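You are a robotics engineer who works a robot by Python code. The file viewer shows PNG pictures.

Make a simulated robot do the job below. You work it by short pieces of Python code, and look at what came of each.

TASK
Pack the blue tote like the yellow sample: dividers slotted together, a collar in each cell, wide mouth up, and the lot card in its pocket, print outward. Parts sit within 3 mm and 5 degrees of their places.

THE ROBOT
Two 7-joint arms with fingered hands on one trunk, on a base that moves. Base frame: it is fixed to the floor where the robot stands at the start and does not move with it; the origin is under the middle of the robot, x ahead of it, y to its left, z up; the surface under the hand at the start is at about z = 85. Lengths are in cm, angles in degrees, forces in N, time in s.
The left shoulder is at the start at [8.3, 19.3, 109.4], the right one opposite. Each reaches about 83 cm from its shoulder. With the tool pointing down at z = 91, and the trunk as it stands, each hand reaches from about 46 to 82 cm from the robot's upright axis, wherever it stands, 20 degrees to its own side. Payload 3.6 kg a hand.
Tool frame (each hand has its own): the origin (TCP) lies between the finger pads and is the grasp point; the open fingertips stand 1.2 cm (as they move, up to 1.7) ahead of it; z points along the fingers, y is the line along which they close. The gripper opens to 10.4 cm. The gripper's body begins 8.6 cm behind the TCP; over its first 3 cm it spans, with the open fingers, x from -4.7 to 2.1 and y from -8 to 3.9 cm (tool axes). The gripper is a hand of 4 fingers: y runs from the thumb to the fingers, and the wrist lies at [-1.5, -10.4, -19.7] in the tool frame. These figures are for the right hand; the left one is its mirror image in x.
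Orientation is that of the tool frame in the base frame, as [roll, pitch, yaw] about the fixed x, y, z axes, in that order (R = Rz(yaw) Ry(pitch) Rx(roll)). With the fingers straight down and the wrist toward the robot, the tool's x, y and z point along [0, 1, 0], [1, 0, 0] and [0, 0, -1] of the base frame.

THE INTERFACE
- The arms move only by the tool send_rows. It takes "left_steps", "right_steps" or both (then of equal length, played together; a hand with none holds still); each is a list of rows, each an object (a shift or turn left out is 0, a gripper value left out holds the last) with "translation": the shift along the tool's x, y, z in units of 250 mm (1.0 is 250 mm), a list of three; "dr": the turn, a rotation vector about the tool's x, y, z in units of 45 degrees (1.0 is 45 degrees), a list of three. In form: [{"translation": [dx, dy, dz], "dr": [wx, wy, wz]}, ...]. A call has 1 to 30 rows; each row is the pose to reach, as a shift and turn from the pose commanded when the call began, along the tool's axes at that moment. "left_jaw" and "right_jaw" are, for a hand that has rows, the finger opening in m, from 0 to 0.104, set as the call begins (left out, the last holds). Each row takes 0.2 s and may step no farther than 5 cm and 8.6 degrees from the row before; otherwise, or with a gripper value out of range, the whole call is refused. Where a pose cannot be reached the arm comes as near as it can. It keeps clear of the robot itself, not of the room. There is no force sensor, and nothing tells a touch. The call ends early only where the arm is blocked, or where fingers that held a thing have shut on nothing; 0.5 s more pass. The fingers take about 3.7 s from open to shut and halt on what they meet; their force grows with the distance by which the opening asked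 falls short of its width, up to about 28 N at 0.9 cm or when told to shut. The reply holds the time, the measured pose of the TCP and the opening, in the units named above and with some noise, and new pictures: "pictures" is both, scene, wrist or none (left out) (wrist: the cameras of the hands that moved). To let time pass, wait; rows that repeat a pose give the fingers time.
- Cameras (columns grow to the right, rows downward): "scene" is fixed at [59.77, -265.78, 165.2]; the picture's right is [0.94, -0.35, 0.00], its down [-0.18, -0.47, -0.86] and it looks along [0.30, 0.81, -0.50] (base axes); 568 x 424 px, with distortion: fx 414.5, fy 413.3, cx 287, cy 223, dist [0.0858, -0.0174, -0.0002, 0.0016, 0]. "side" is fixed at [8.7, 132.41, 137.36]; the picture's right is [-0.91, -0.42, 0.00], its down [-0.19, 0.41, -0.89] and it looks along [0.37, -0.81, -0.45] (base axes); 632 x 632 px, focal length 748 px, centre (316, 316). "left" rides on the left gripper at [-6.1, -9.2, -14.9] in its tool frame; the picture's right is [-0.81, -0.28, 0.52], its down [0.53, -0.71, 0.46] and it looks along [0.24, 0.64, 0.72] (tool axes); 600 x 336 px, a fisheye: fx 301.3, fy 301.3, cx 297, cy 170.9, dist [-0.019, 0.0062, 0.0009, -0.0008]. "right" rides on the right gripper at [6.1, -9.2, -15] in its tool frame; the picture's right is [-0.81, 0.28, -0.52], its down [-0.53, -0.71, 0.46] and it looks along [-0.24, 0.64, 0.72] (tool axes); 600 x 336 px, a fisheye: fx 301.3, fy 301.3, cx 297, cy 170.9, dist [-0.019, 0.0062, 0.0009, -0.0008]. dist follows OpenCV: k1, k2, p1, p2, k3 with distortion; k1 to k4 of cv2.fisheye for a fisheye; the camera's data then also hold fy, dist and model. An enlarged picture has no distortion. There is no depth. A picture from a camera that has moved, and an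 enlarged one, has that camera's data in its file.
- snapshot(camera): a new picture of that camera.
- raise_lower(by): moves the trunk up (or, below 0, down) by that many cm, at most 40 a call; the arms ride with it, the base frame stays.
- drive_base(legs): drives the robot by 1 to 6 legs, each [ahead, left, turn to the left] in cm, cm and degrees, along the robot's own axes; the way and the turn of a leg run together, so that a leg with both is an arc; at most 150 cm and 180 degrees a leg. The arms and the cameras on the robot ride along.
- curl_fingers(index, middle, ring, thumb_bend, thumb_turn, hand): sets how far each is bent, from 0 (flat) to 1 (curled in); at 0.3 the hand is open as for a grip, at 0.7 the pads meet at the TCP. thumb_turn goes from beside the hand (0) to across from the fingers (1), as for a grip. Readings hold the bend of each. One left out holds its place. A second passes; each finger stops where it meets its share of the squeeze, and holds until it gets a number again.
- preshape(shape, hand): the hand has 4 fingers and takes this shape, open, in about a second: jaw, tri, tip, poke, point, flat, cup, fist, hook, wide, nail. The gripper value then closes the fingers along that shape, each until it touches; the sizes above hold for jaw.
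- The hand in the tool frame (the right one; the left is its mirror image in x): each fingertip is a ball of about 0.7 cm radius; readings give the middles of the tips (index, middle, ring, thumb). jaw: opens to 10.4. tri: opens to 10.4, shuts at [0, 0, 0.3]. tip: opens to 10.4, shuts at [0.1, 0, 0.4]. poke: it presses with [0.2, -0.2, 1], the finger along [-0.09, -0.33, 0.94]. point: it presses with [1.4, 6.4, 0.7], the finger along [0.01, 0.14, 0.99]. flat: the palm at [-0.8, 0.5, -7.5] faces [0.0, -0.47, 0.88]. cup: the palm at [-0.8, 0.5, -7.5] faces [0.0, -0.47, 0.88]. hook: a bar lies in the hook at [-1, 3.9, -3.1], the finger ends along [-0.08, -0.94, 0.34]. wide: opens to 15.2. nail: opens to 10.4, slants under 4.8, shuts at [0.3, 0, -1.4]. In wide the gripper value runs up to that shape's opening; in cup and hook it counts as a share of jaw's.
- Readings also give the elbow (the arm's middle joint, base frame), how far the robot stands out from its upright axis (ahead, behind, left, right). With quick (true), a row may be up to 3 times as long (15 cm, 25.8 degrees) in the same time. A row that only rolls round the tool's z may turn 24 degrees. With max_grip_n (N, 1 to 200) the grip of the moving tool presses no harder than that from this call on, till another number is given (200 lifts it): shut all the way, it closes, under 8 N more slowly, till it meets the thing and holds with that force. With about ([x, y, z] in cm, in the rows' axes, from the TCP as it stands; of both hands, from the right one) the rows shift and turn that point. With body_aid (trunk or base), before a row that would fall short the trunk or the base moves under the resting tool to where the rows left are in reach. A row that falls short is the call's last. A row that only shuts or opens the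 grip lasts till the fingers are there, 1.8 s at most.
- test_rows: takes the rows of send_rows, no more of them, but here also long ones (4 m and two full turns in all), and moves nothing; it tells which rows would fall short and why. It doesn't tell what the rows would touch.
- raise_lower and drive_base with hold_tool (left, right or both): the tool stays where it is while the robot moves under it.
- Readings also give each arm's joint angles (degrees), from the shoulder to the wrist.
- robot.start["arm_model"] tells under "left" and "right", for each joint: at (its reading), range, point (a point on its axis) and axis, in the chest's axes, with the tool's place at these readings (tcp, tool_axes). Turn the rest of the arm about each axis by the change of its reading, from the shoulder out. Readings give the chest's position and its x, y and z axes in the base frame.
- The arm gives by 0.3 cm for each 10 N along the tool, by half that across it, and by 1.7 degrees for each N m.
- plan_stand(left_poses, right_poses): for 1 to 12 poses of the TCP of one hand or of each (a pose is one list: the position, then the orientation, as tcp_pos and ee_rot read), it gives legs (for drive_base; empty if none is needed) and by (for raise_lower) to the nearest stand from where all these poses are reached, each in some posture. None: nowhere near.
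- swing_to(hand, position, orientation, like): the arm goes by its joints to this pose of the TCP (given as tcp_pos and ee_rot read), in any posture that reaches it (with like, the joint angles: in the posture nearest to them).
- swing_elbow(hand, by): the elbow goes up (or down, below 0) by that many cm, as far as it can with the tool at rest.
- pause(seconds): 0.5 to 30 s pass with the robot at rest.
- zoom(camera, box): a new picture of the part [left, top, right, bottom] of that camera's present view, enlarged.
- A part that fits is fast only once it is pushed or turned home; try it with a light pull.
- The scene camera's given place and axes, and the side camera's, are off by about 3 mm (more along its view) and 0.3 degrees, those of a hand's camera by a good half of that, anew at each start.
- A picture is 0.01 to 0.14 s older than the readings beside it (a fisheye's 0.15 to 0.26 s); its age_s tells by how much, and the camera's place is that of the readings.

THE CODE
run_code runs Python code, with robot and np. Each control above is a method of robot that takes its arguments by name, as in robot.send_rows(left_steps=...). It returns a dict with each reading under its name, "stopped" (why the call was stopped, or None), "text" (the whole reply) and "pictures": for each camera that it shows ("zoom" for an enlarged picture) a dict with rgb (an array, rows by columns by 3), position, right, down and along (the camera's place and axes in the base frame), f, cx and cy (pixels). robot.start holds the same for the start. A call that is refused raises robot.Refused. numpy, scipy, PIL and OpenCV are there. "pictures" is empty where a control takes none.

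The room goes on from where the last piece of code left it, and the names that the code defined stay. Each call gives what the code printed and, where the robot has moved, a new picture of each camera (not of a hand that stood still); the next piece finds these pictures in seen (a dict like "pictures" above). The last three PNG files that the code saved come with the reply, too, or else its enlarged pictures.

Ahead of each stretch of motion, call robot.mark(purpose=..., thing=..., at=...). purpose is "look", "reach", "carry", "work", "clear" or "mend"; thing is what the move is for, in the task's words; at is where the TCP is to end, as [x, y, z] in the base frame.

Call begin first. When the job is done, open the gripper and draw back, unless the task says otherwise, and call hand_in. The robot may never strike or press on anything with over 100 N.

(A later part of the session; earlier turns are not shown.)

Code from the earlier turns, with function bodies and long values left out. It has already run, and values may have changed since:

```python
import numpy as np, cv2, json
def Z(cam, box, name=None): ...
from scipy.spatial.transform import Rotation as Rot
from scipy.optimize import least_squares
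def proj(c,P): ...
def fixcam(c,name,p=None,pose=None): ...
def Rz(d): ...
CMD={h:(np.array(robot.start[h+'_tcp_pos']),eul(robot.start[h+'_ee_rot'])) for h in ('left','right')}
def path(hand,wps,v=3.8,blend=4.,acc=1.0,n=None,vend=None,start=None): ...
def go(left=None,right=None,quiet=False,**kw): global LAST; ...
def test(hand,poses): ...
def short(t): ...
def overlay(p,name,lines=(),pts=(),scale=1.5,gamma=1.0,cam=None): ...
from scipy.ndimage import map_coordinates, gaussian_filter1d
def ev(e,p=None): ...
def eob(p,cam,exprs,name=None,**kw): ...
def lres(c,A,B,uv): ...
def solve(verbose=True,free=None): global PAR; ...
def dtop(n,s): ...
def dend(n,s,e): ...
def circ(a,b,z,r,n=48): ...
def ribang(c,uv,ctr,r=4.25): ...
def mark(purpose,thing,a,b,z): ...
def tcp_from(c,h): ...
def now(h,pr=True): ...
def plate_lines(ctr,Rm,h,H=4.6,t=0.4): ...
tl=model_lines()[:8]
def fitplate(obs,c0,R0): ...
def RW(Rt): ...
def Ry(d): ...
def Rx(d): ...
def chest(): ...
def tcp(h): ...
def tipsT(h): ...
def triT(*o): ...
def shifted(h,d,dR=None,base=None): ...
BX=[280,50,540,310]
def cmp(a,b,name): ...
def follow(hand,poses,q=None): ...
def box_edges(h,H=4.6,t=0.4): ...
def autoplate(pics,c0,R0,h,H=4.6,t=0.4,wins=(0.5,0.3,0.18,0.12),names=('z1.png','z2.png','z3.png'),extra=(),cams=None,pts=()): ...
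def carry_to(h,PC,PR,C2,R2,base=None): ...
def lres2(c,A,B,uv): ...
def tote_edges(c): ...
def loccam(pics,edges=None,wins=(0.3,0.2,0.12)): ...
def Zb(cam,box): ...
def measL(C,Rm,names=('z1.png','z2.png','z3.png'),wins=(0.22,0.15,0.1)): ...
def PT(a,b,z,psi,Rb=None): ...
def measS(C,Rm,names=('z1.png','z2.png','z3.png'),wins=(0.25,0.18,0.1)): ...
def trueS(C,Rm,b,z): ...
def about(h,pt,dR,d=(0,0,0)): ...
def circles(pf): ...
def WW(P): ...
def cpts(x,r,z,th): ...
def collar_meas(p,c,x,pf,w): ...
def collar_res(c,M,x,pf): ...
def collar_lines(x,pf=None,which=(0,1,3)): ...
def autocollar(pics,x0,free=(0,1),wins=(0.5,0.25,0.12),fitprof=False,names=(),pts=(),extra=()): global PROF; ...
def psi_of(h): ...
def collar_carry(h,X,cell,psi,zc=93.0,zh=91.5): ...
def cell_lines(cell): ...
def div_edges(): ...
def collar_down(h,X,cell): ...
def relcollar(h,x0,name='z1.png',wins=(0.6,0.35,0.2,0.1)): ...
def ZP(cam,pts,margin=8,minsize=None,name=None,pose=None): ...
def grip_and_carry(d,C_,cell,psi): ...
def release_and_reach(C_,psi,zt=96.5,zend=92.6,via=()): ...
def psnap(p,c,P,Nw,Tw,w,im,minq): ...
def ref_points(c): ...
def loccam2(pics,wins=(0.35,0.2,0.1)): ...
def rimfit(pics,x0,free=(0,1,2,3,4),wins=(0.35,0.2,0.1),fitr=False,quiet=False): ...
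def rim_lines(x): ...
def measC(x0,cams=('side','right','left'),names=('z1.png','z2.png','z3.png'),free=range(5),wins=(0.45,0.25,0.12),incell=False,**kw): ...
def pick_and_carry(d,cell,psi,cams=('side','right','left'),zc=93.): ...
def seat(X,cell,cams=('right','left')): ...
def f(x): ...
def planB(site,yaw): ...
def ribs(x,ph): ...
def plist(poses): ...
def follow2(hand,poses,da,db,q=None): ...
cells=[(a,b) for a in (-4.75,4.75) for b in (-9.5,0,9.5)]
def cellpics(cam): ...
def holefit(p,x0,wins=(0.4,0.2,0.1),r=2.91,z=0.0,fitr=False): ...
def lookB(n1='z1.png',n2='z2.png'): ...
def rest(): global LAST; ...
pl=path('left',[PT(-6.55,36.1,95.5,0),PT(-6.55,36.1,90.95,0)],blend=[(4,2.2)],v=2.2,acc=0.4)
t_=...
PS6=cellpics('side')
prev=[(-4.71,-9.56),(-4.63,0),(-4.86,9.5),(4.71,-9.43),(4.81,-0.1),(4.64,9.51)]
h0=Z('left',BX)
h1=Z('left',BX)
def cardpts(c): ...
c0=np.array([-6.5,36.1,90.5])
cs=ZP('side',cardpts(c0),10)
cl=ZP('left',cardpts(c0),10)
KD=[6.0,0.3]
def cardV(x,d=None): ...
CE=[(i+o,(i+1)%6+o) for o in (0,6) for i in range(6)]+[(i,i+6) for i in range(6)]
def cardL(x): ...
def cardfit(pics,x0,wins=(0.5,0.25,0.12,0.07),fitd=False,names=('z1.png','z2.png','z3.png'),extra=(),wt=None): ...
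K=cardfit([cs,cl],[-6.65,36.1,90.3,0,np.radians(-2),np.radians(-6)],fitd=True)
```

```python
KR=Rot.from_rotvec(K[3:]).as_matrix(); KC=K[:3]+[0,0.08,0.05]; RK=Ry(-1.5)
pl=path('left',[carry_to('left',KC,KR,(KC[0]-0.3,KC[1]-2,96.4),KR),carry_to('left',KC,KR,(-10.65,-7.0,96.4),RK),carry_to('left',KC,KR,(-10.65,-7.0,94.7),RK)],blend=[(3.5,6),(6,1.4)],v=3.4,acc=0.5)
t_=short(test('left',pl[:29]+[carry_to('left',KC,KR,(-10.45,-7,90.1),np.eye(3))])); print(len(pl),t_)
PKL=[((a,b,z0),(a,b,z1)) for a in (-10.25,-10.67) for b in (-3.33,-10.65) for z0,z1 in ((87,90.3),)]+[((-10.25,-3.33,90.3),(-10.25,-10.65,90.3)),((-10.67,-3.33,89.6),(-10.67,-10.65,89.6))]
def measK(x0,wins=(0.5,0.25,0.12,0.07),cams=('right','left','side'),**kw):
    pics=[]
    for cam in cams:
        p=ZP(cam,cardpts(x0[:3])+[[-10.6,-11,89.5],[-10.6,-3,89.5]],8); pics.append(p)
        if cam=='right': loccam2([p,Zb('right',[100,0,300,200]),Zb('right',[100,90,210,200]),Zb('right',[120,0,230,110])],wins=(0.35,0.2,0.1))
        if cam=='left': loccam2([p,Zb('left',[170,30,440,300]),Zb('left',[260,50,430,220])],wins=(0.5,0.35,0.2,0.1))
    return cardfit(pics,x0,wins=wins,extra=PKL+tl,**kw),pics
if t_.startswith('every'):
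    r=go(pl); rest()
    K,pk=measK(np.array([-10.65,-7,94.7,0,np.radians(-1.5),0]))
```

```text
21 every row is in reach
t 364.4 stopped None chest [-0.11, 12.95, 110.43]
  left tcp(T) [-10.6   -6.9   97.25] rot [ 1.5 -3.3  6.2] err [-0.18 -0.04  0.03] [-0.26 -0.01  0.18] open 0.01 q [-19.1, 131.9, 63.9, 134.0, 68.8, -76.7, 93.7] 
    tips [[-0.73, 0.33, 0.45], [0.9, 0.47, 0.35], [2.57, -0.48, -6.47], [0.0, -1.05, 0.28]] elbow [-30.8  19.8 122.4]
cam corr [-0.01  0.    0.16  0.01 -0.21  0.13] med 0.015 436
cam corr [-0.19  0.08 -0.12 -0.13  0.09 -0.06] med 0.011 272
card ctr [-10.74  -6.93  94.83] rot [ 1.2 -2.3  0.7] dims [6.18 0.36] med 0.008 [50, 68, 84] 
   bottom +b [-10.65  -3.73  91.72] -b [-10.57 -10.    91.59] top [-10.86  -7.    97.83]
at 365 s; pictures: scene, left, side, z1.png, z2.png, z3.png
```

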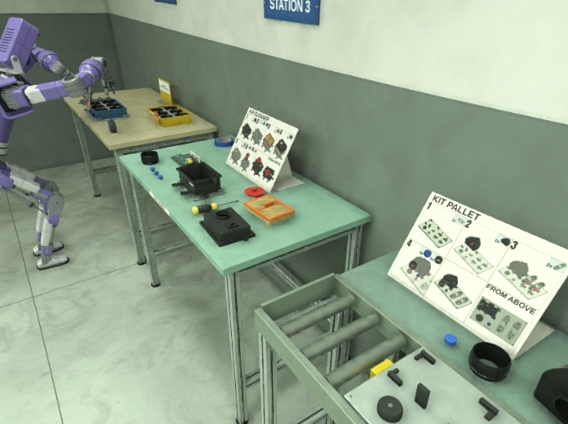

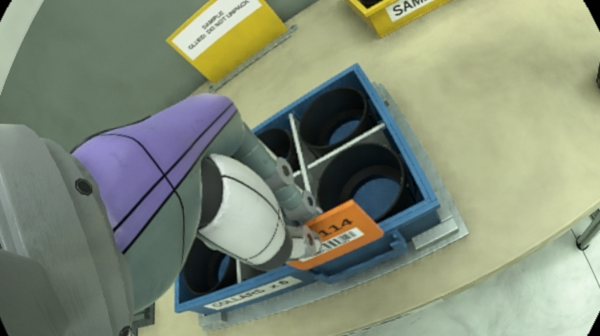

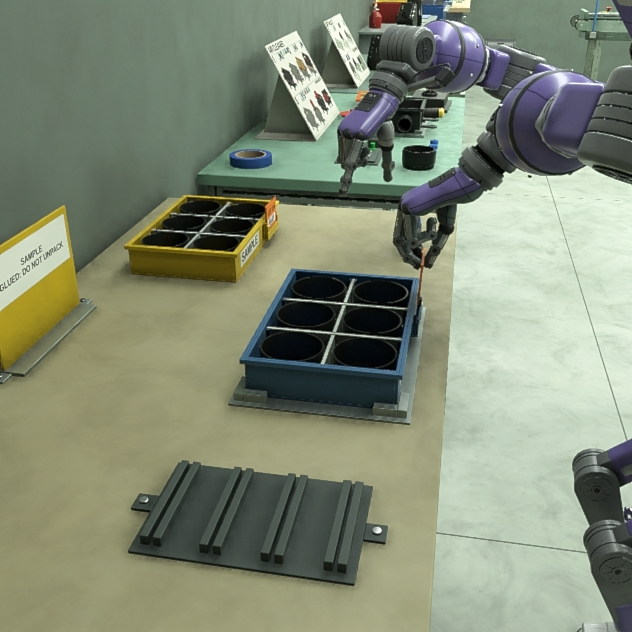

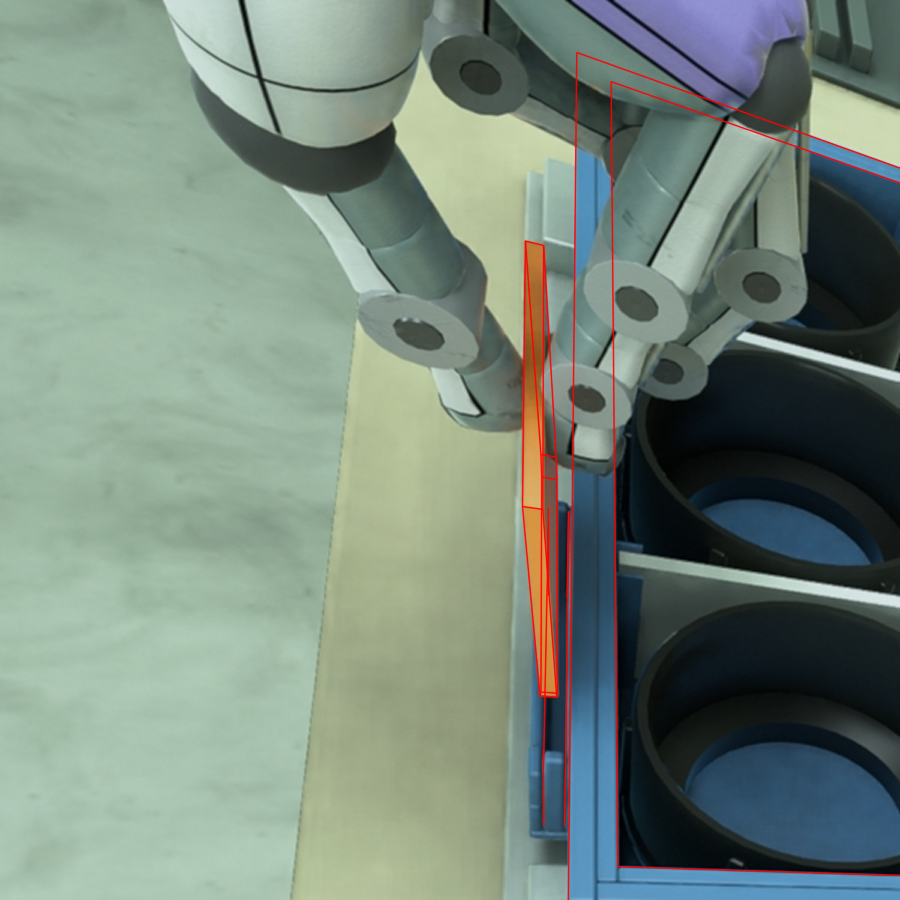

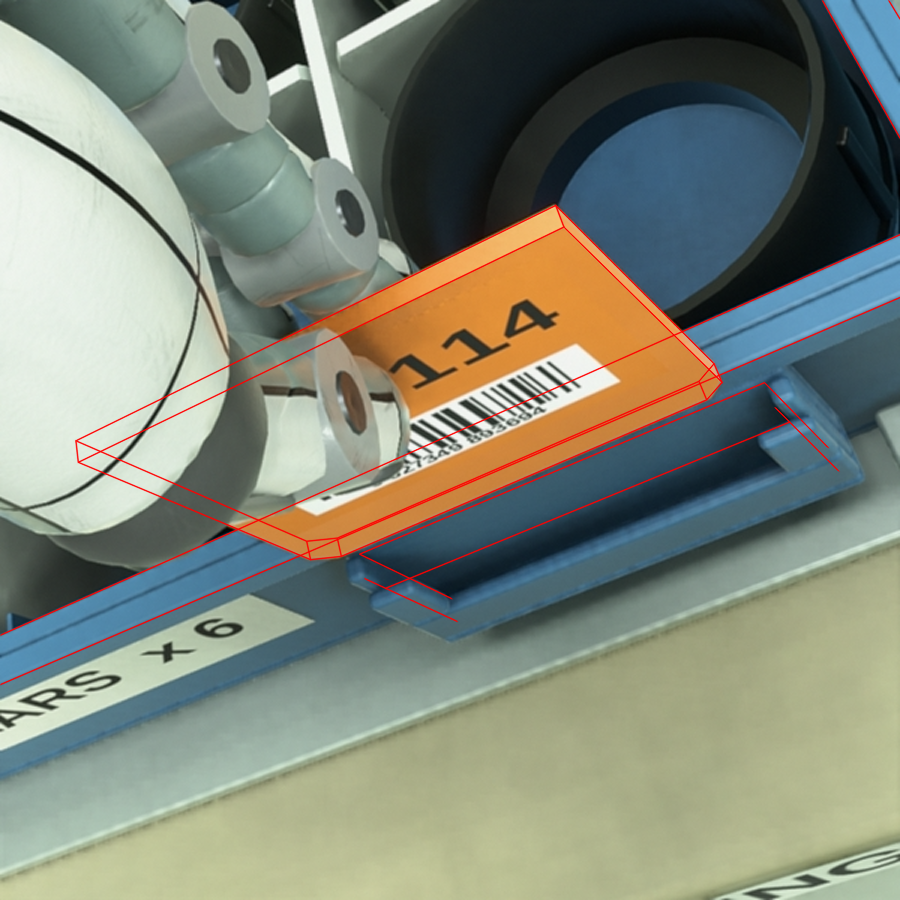

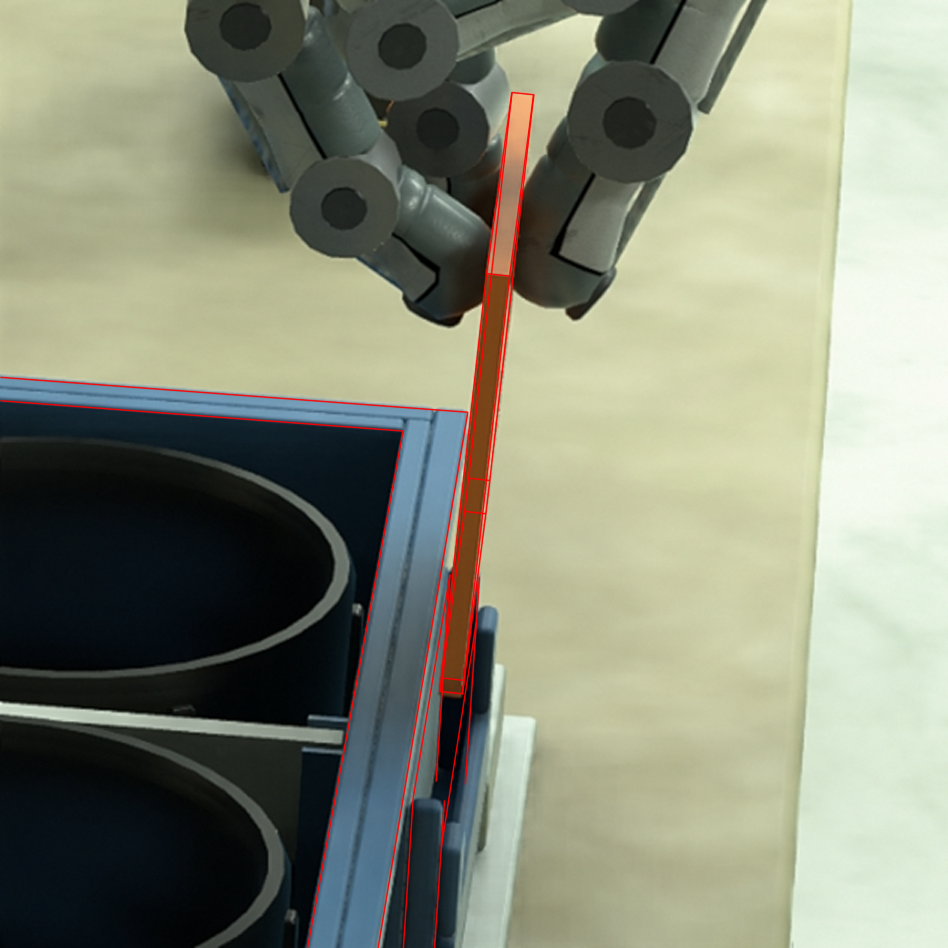

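```python
def botK(K): V=cardV(K); return V[[3,4,9,10]].mean(0)
def toK(K,B,Rn): return carry_to('left',botK(K),Rot.from_rotvec(K[3:]).as_matrix(),B,Rn)
def guessK(B,Rn): return np.r_[np.array(B)+Rn@[0,0,KD[0]-3],Rot.from_matrix(Rn).as_rotvec()]
B=(-10.57,-6.99,89.98)
r=go(path('left',[toK(K,(-10.6,-6.99,90.9),RK),toK(K,B,RK)],blend=0.3,v=0.6,acc=0.25)); rest()
K,pk=measK(guessK(B,RK),wins=(0.25,0.12,0.07))
```

```text
t 366.4 stopped None chest [-0.11, 12.95, 110.43]
  left tcp(T) [-10.21  -6.79  95.54] rot [ 0.5 -2.5  5.5] err [0.1  0.08 0.  ] [-0.12 -0.11  0.08] open 0.01 q [-21.2, 131.0, 62.2, 133.8, 66.2, -74.3, 93.6] 
    tips [[-0.73, 0.33, 0.45], [0.9, 0.47, 0.35], [2.57, -0.48, -6.47], [0.0, -1.05, 0.28]] elbow [-30.6  19.9 121.6]
cam corr [ 0.01  0.01  0.16  0.   -0.22  0.14] med 0.014 422
cam corr [-0.13  0.12  0.02 -0.06  0.11  0.06] med 0.012 250
card ctr [-10.45  -6.84  93.09] rot [-0.5 -0.9 -0. ] dims [6.18 0.36] med 0.006 [71, 71, 62] 
   bottom +b [-10.4   -3.73  89.89] -b [-10.4  -10.    89.94] top [-10.5   -6.81  96.09]
at 367 s; pictures: scene, left, side, z1.png, z2.png, z3.png
```

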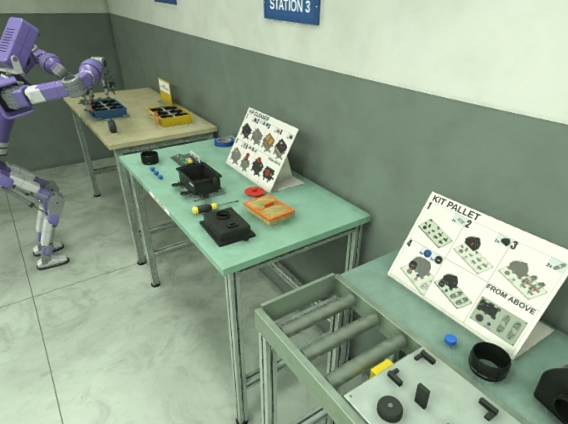

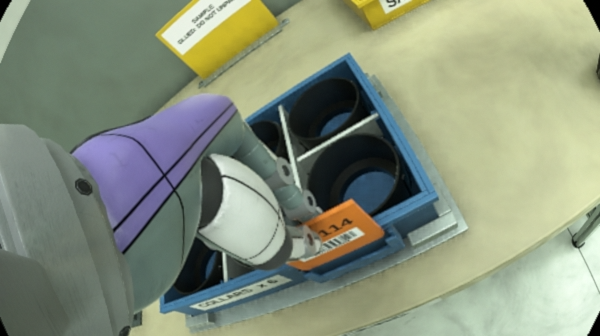

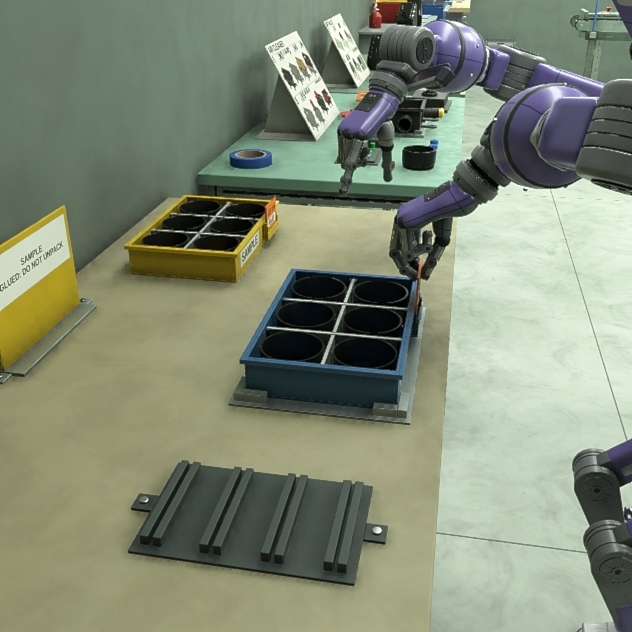

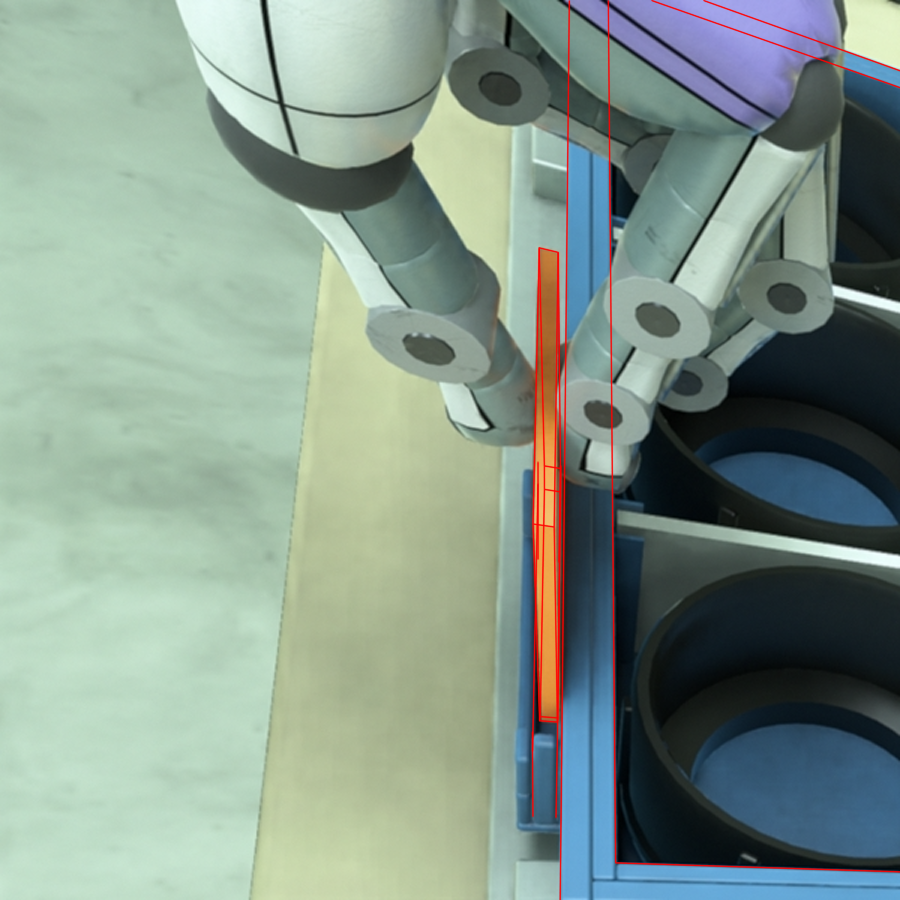

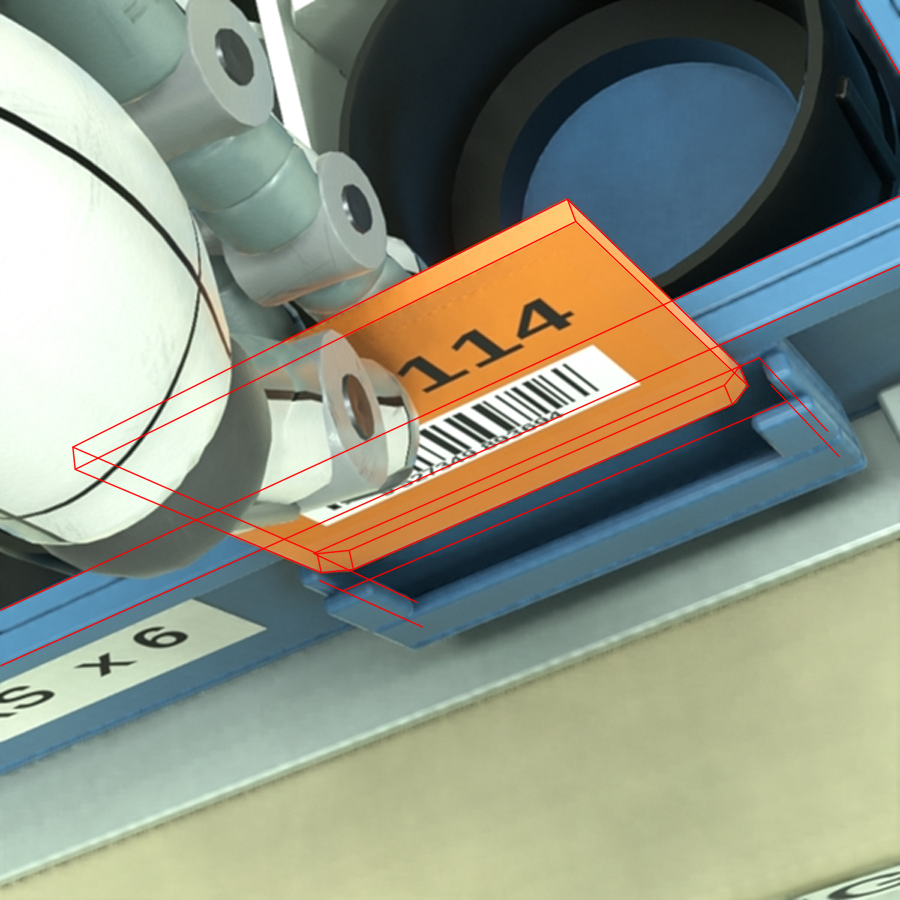

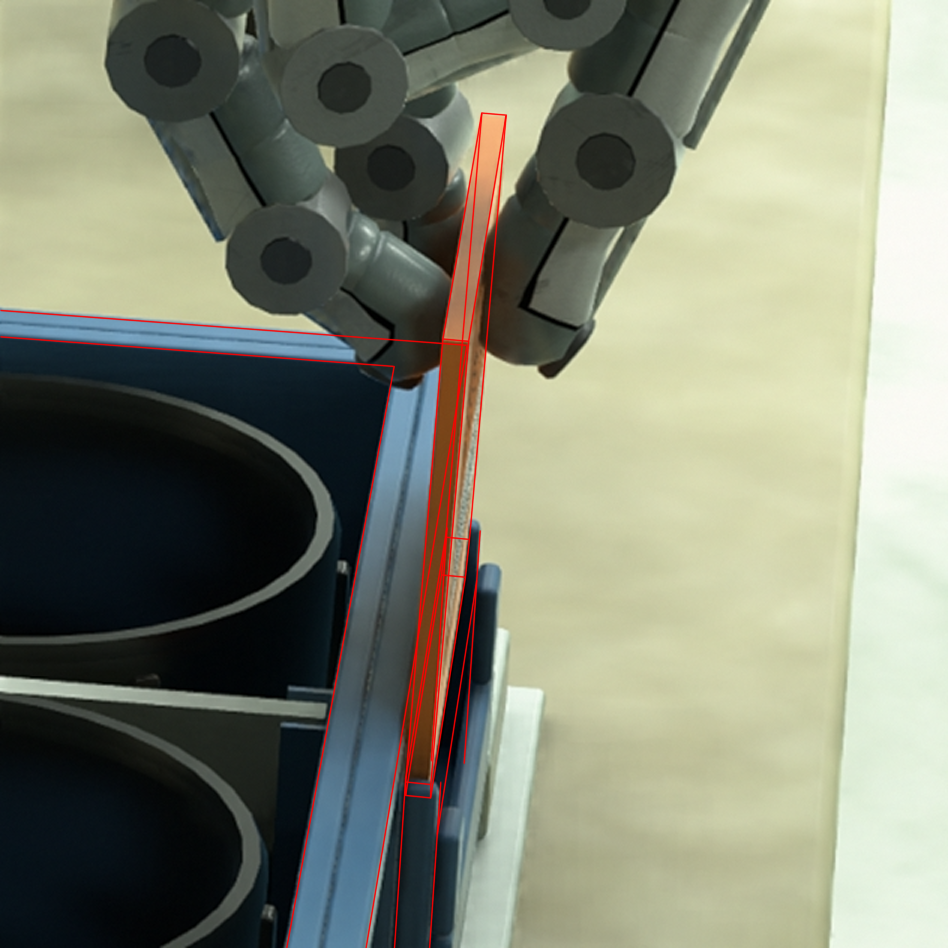

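```python
h0=Z('left',BX)
r=go(path('left',[shifted('left',[-0.02,-0.1,-0.25]),shifted('left',[-0.03,-0.12,-0.9])],blend=0.15,v=0.4,acc=0.2)); rest()
K,pk=measK(K+[-0.03,-0.12,-0.9,0,0,0],wins=(0.4,0.2,0.12,0.07))
```

```text
t 368.1 stopped None chest [-0.11, 12.95, 110.43]
  left tcp(T) [-10.41  -6.88  94.57] rot [ 0.5 -2.5  5.5] err [-0.08  0.11 -0.07] [-0.12 -0.11  0.08] open 0.01 q [-22.3, 131.4, 61.5, 134.3, 64.3, -74.0, 95.1] 
    tips [[-0.73, 0.33, 0.45], [0.9, 0.47, 0.35], [2.57, -0.48, -6.47], [0.0, -1.05, 0.28]] elbow [-30.2  20.1 120.9]
cam corr [-0.02  0.04  0.23  0.07 -0.2   0.14] med 0.015 419
cam corr [-0.18  0.19 -0.01 -0.08  0.25 -0.05] med 0.012 227
card ctr [-10.53  -6.94  92.12] rot [ 0.4 -1.1  0.8] dims [6.18 0.36] med 0.006 [77, 65, 55] 
   bottom +b [-10.51  -3.79  88.96] -b [-10.42 -10.06  88.92] top [-10.59  -6.96  95.12]
at 369 s; pictures: scene, left, side, z1.png, z2.png, z3.png
```

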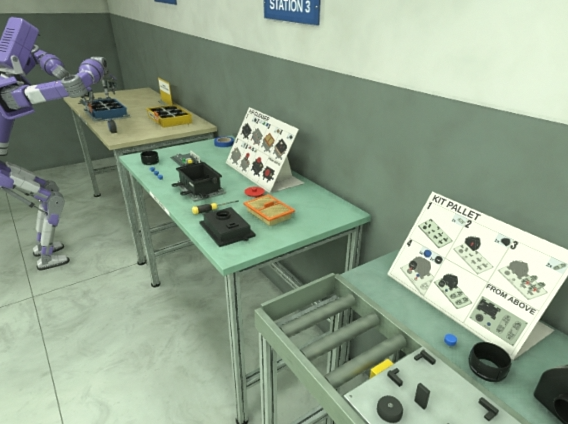

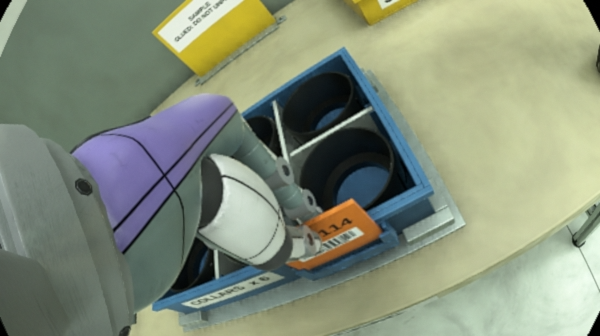

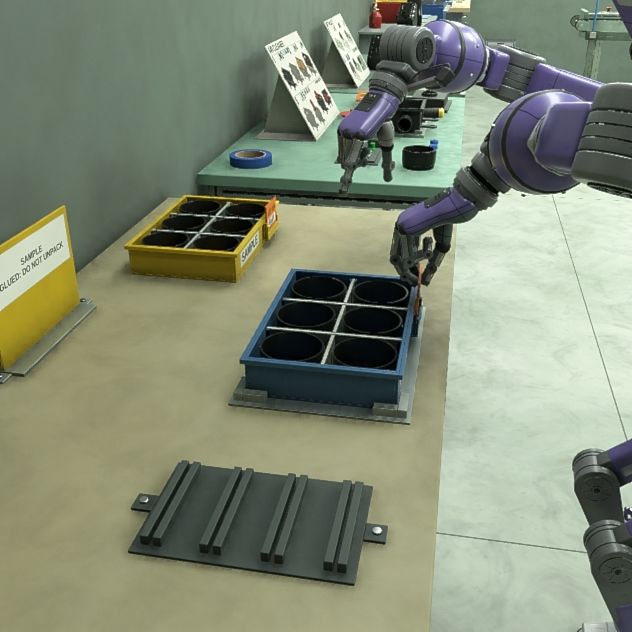

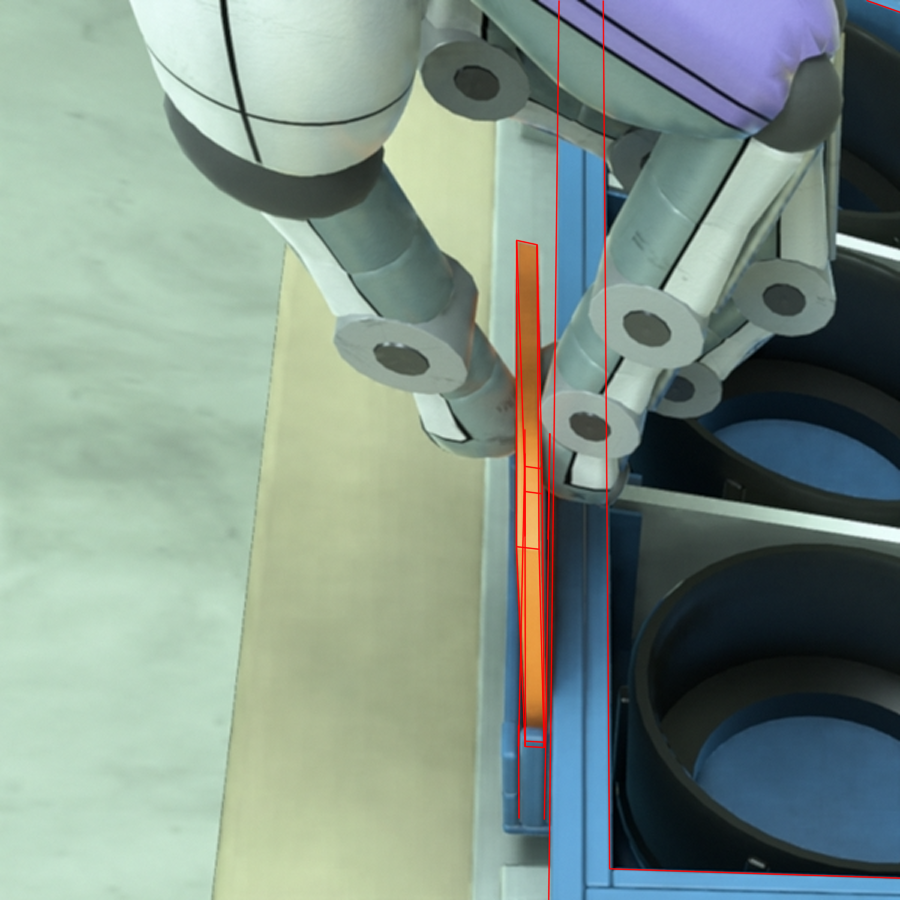

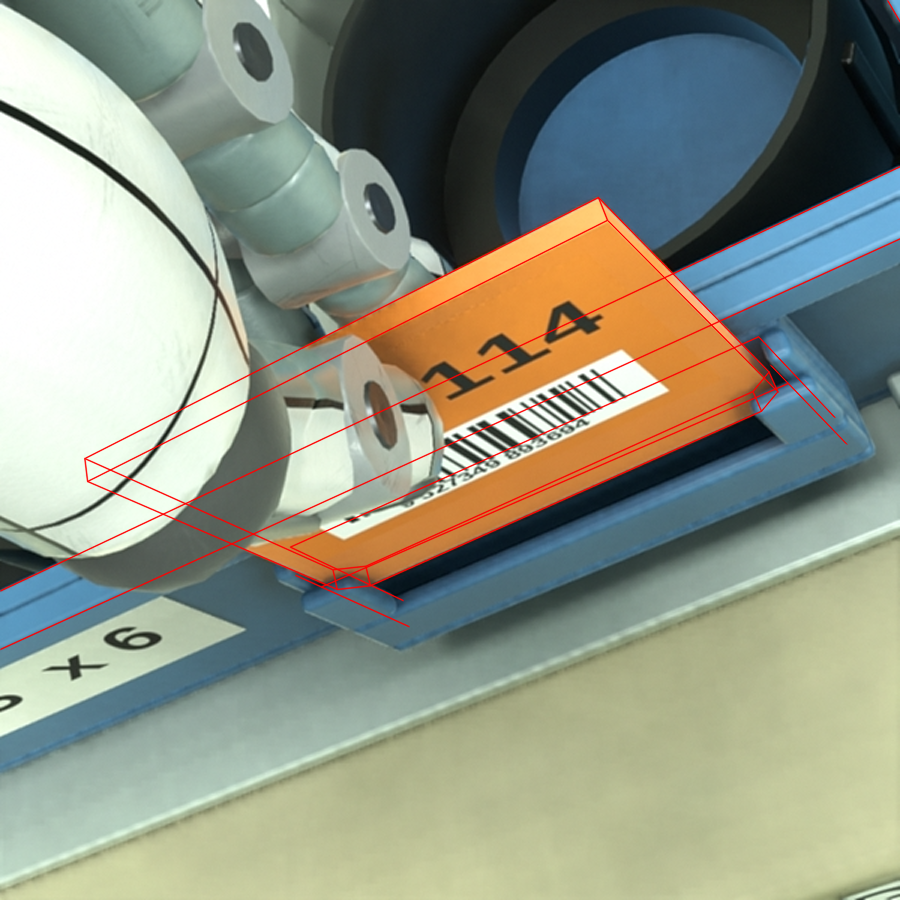

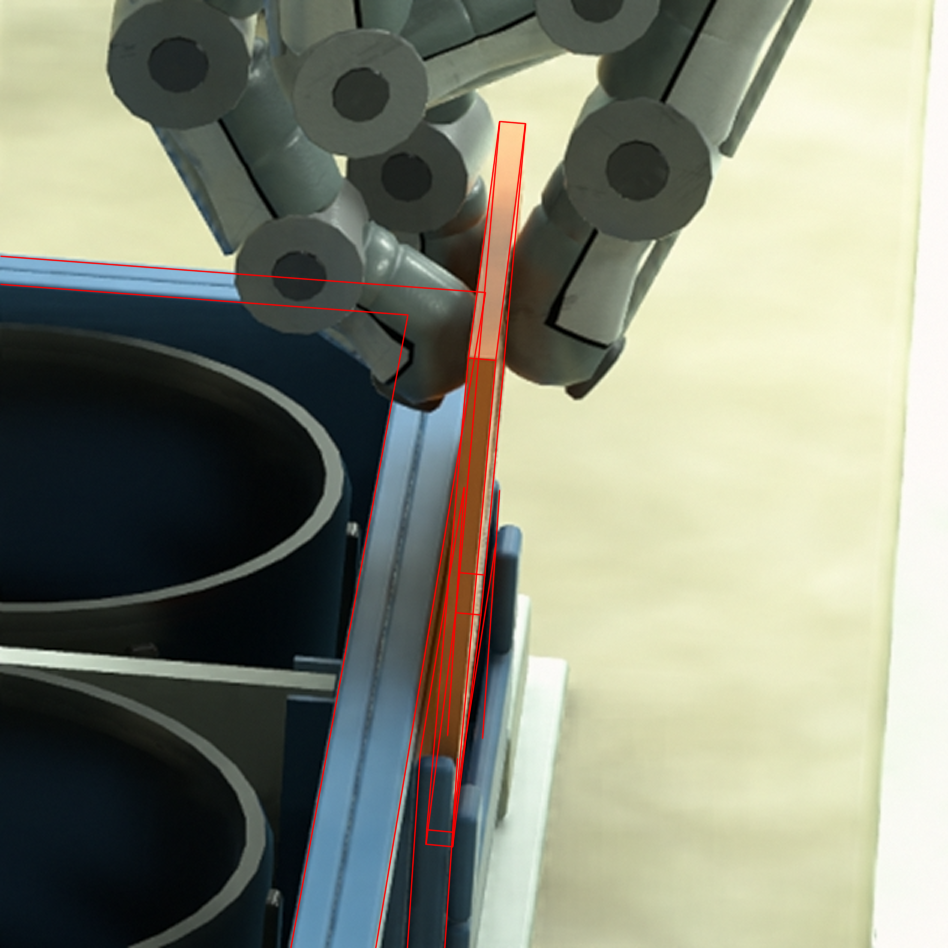

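```python
h0=Z('left',BX)
r=go(path('left',[shifted('left',[0.08,-0.04,-0.5]),shifted('left',[0.12,-0.05,-1.87])],blend=0.2,v=0.5,acc=0.25,vend=0.15)); rest()
K,pk=measK(K+[0.08,-0.05,-1.8,0,0,0],wins=(0.3,0.2,0.12,0.07))
h1=Z('left',BX); cmp(h0,h1,'z1.png')
```

```text
t 370.2 stopped None chest [-0.11, 12.95, 110.44]
  left tcp(T) [-10.11  -7.1   92.8 ] rot [ 0.5 -2.5  5.5] err [ 0.11 -0.06  0.03] [-0.12 -0.11  0.08] open 0.01 q [-24.6, 132.1, 59.9, 134.3, 60.8, -73.2, 97.2] 
    tips [[-0.73, 0.33, 0.45], [0.9, 0.47, 0.35], [2.57, -0.48, -6.47], [0.0, -1.05, 0.28]] elbow [-29.6  20.  120.3]
cam corr [ 0.    0.    0.18  0.02 -0.22  0.13] med 0.015 400
cam corr [-0.14  0.04 -0.   -0.    0.1  -0.07] med 0.012 214
card ctr [-10.34  -7.04  90.4 ] rot [ 0.2 -0.7  0.1] dims [6.18 0.36] med 0.008 [68, 33, 45] 
   bottom +b [-10.3   -3.89  87.24] -b [-10.29 -10.17  87.22] top [-10.38  -7.05  93.4 ]
at 371 s; pictures: scene, left, side, z2.png, z3.png, z1.png
```

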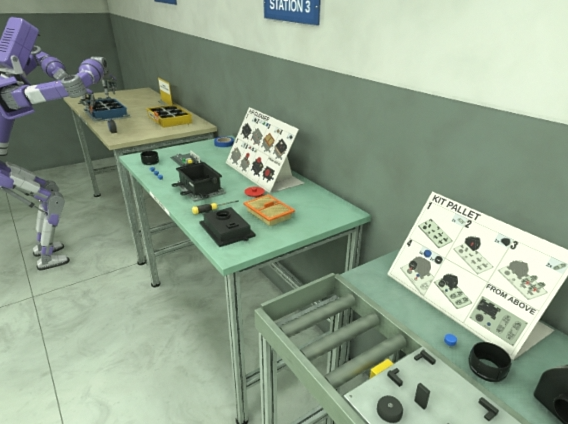

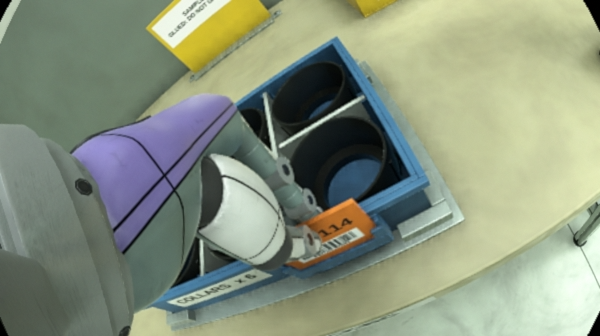

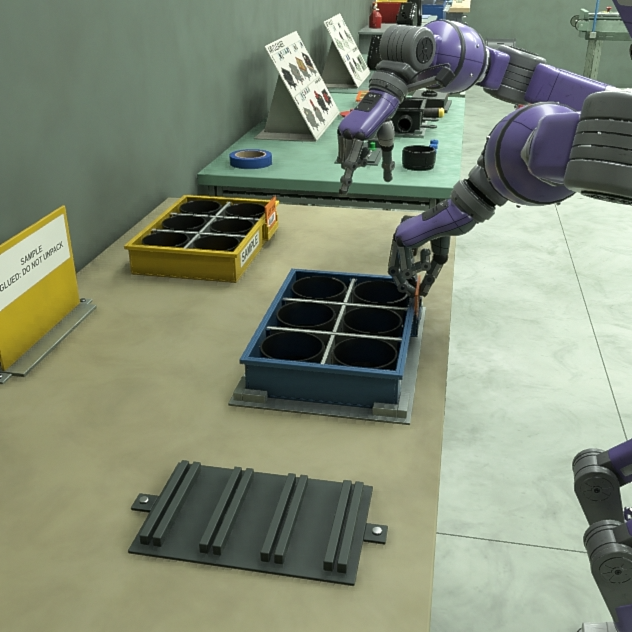

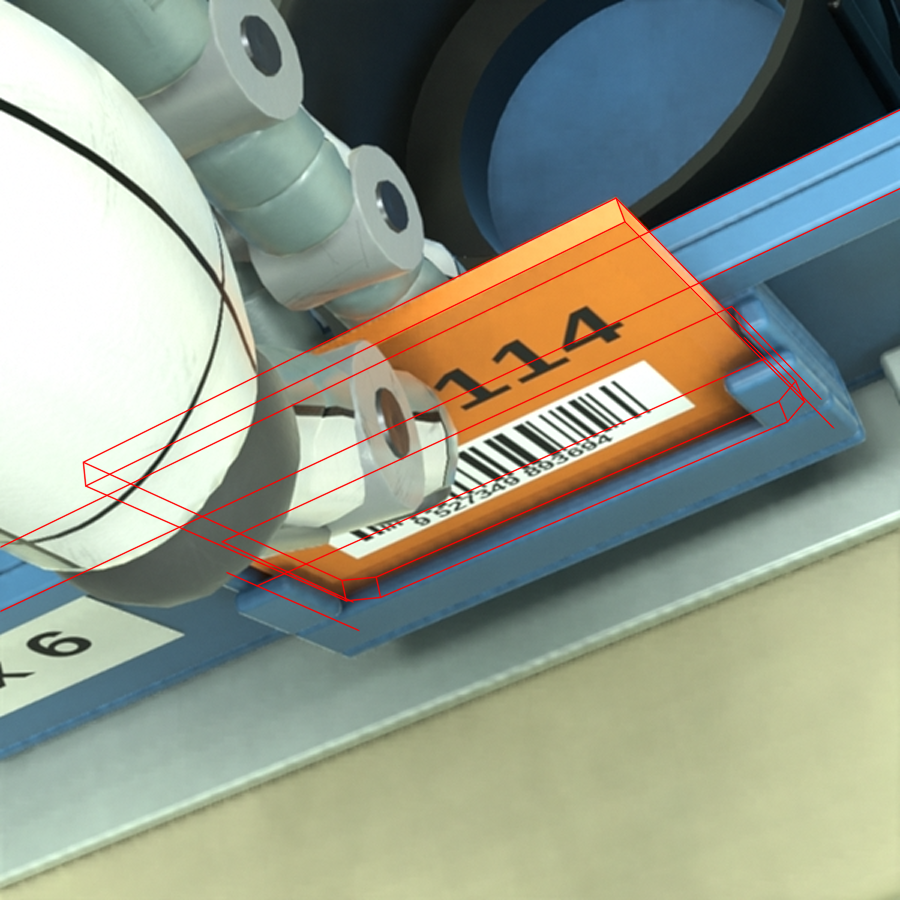

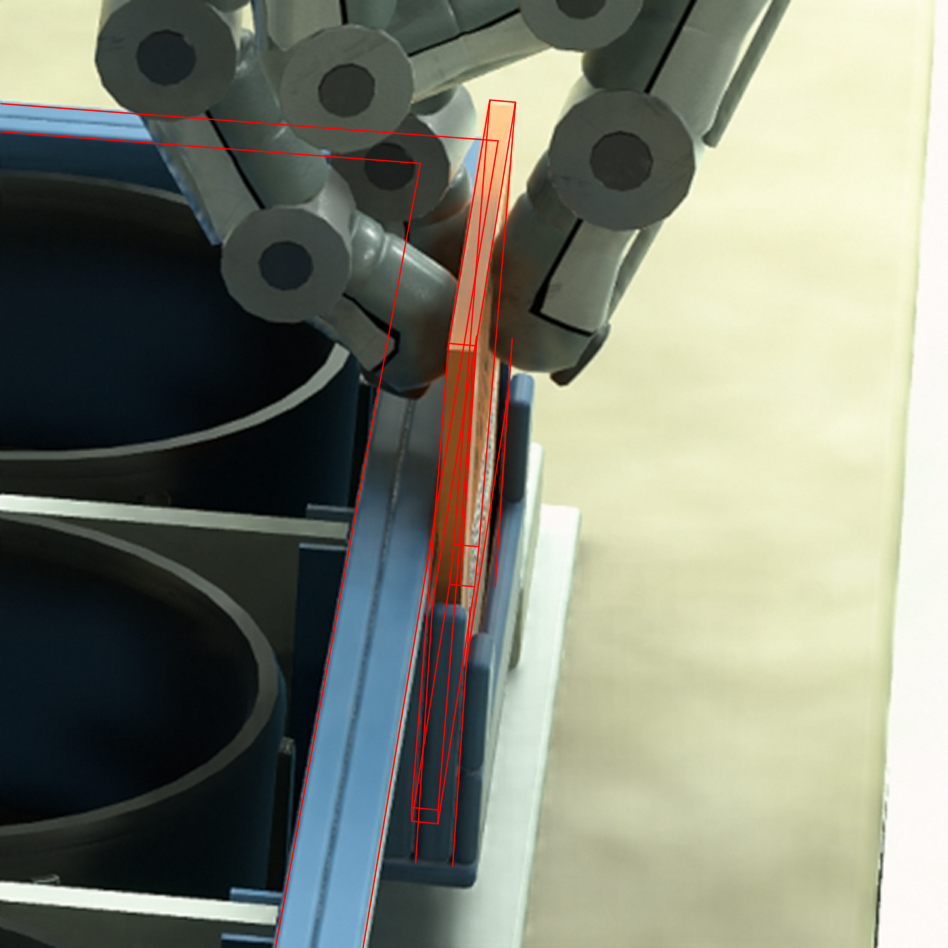

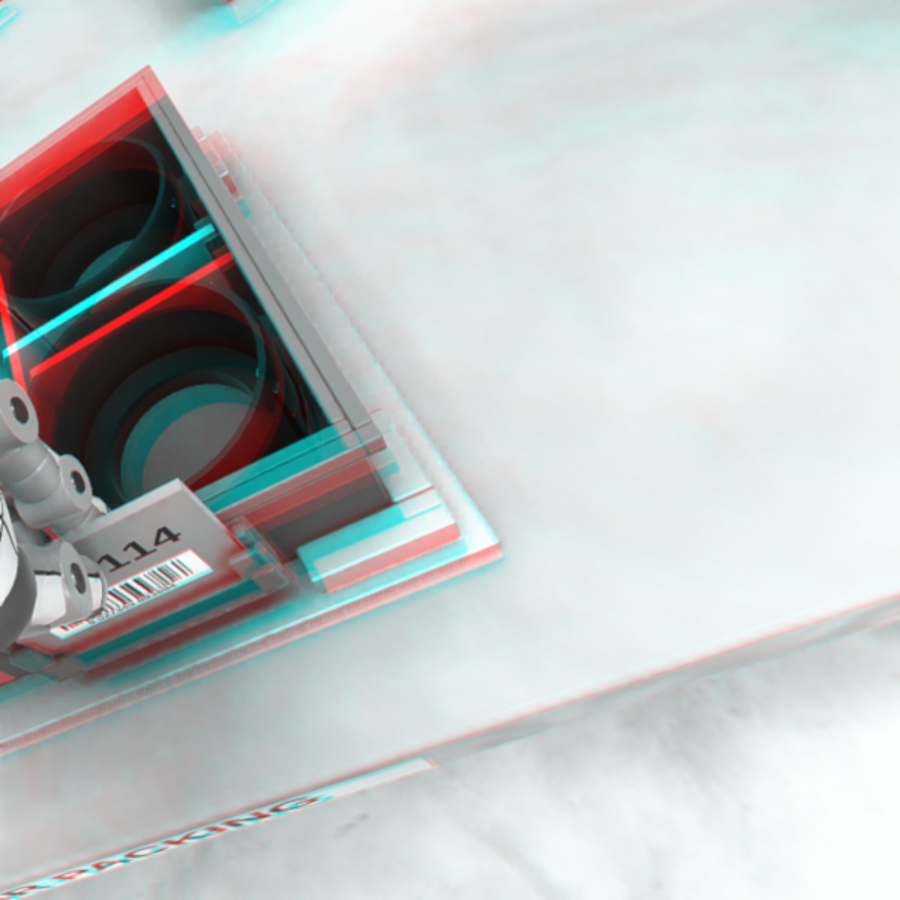

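```python
mark('clear','lot card',-16,14,106)
r=go([CMD['left']],left_jaw=0.02); rest()
K,pk=measK(np.array([-10.45,-7.0,90.3,0,0,0]),wins=(0.3,0.2,0.12,0.07))
z_=Zb('side',[385,265,455,335]); overlay(z_,'z1.png')
```

```text
t 372.1 stopped None chest [-0.11, 12.95, 110.43]
  left tcp(T) [-10.1   -7.1   92.79] rot [ 0.5 -2.5  5.5] err [ 0.12 -0.07  0.02] [-0.12 -0.11  0.08] open 1.75 q [-24.6, 132.1, 59.9, 134.3, 60.7, -73.2, 97.2] 
    tips [[-0.94, 1.73, 0.39], [0.83, 1.6, 0.31], [2.49, -0.68, -5.57], [-0.02, -1.79, 0.27]] elbow [-29.5  19.4 120.5]
cam corr [ 0.02 -0.02  0.15 -0.03 -0.26  0.14] med 0.013 408
cam corr [-0.1   0.04  0.01  0.    0.03 -0.06] med 0.011 209
card ctr [-10.42  -7.07  90.4 ] rot [-0.3 -0.3 -0.4] dims [6.18 0.36] med 0.005 [57, 30, 42] 
   bottom +b [-10.39  -3.95  87.21] -b [-10.43 -10.22  87.24] top [-10.44  -7.06  93.4 ]
at 373 s; pictures: scene, left, side, z2.png, z3.png, z1.png
```

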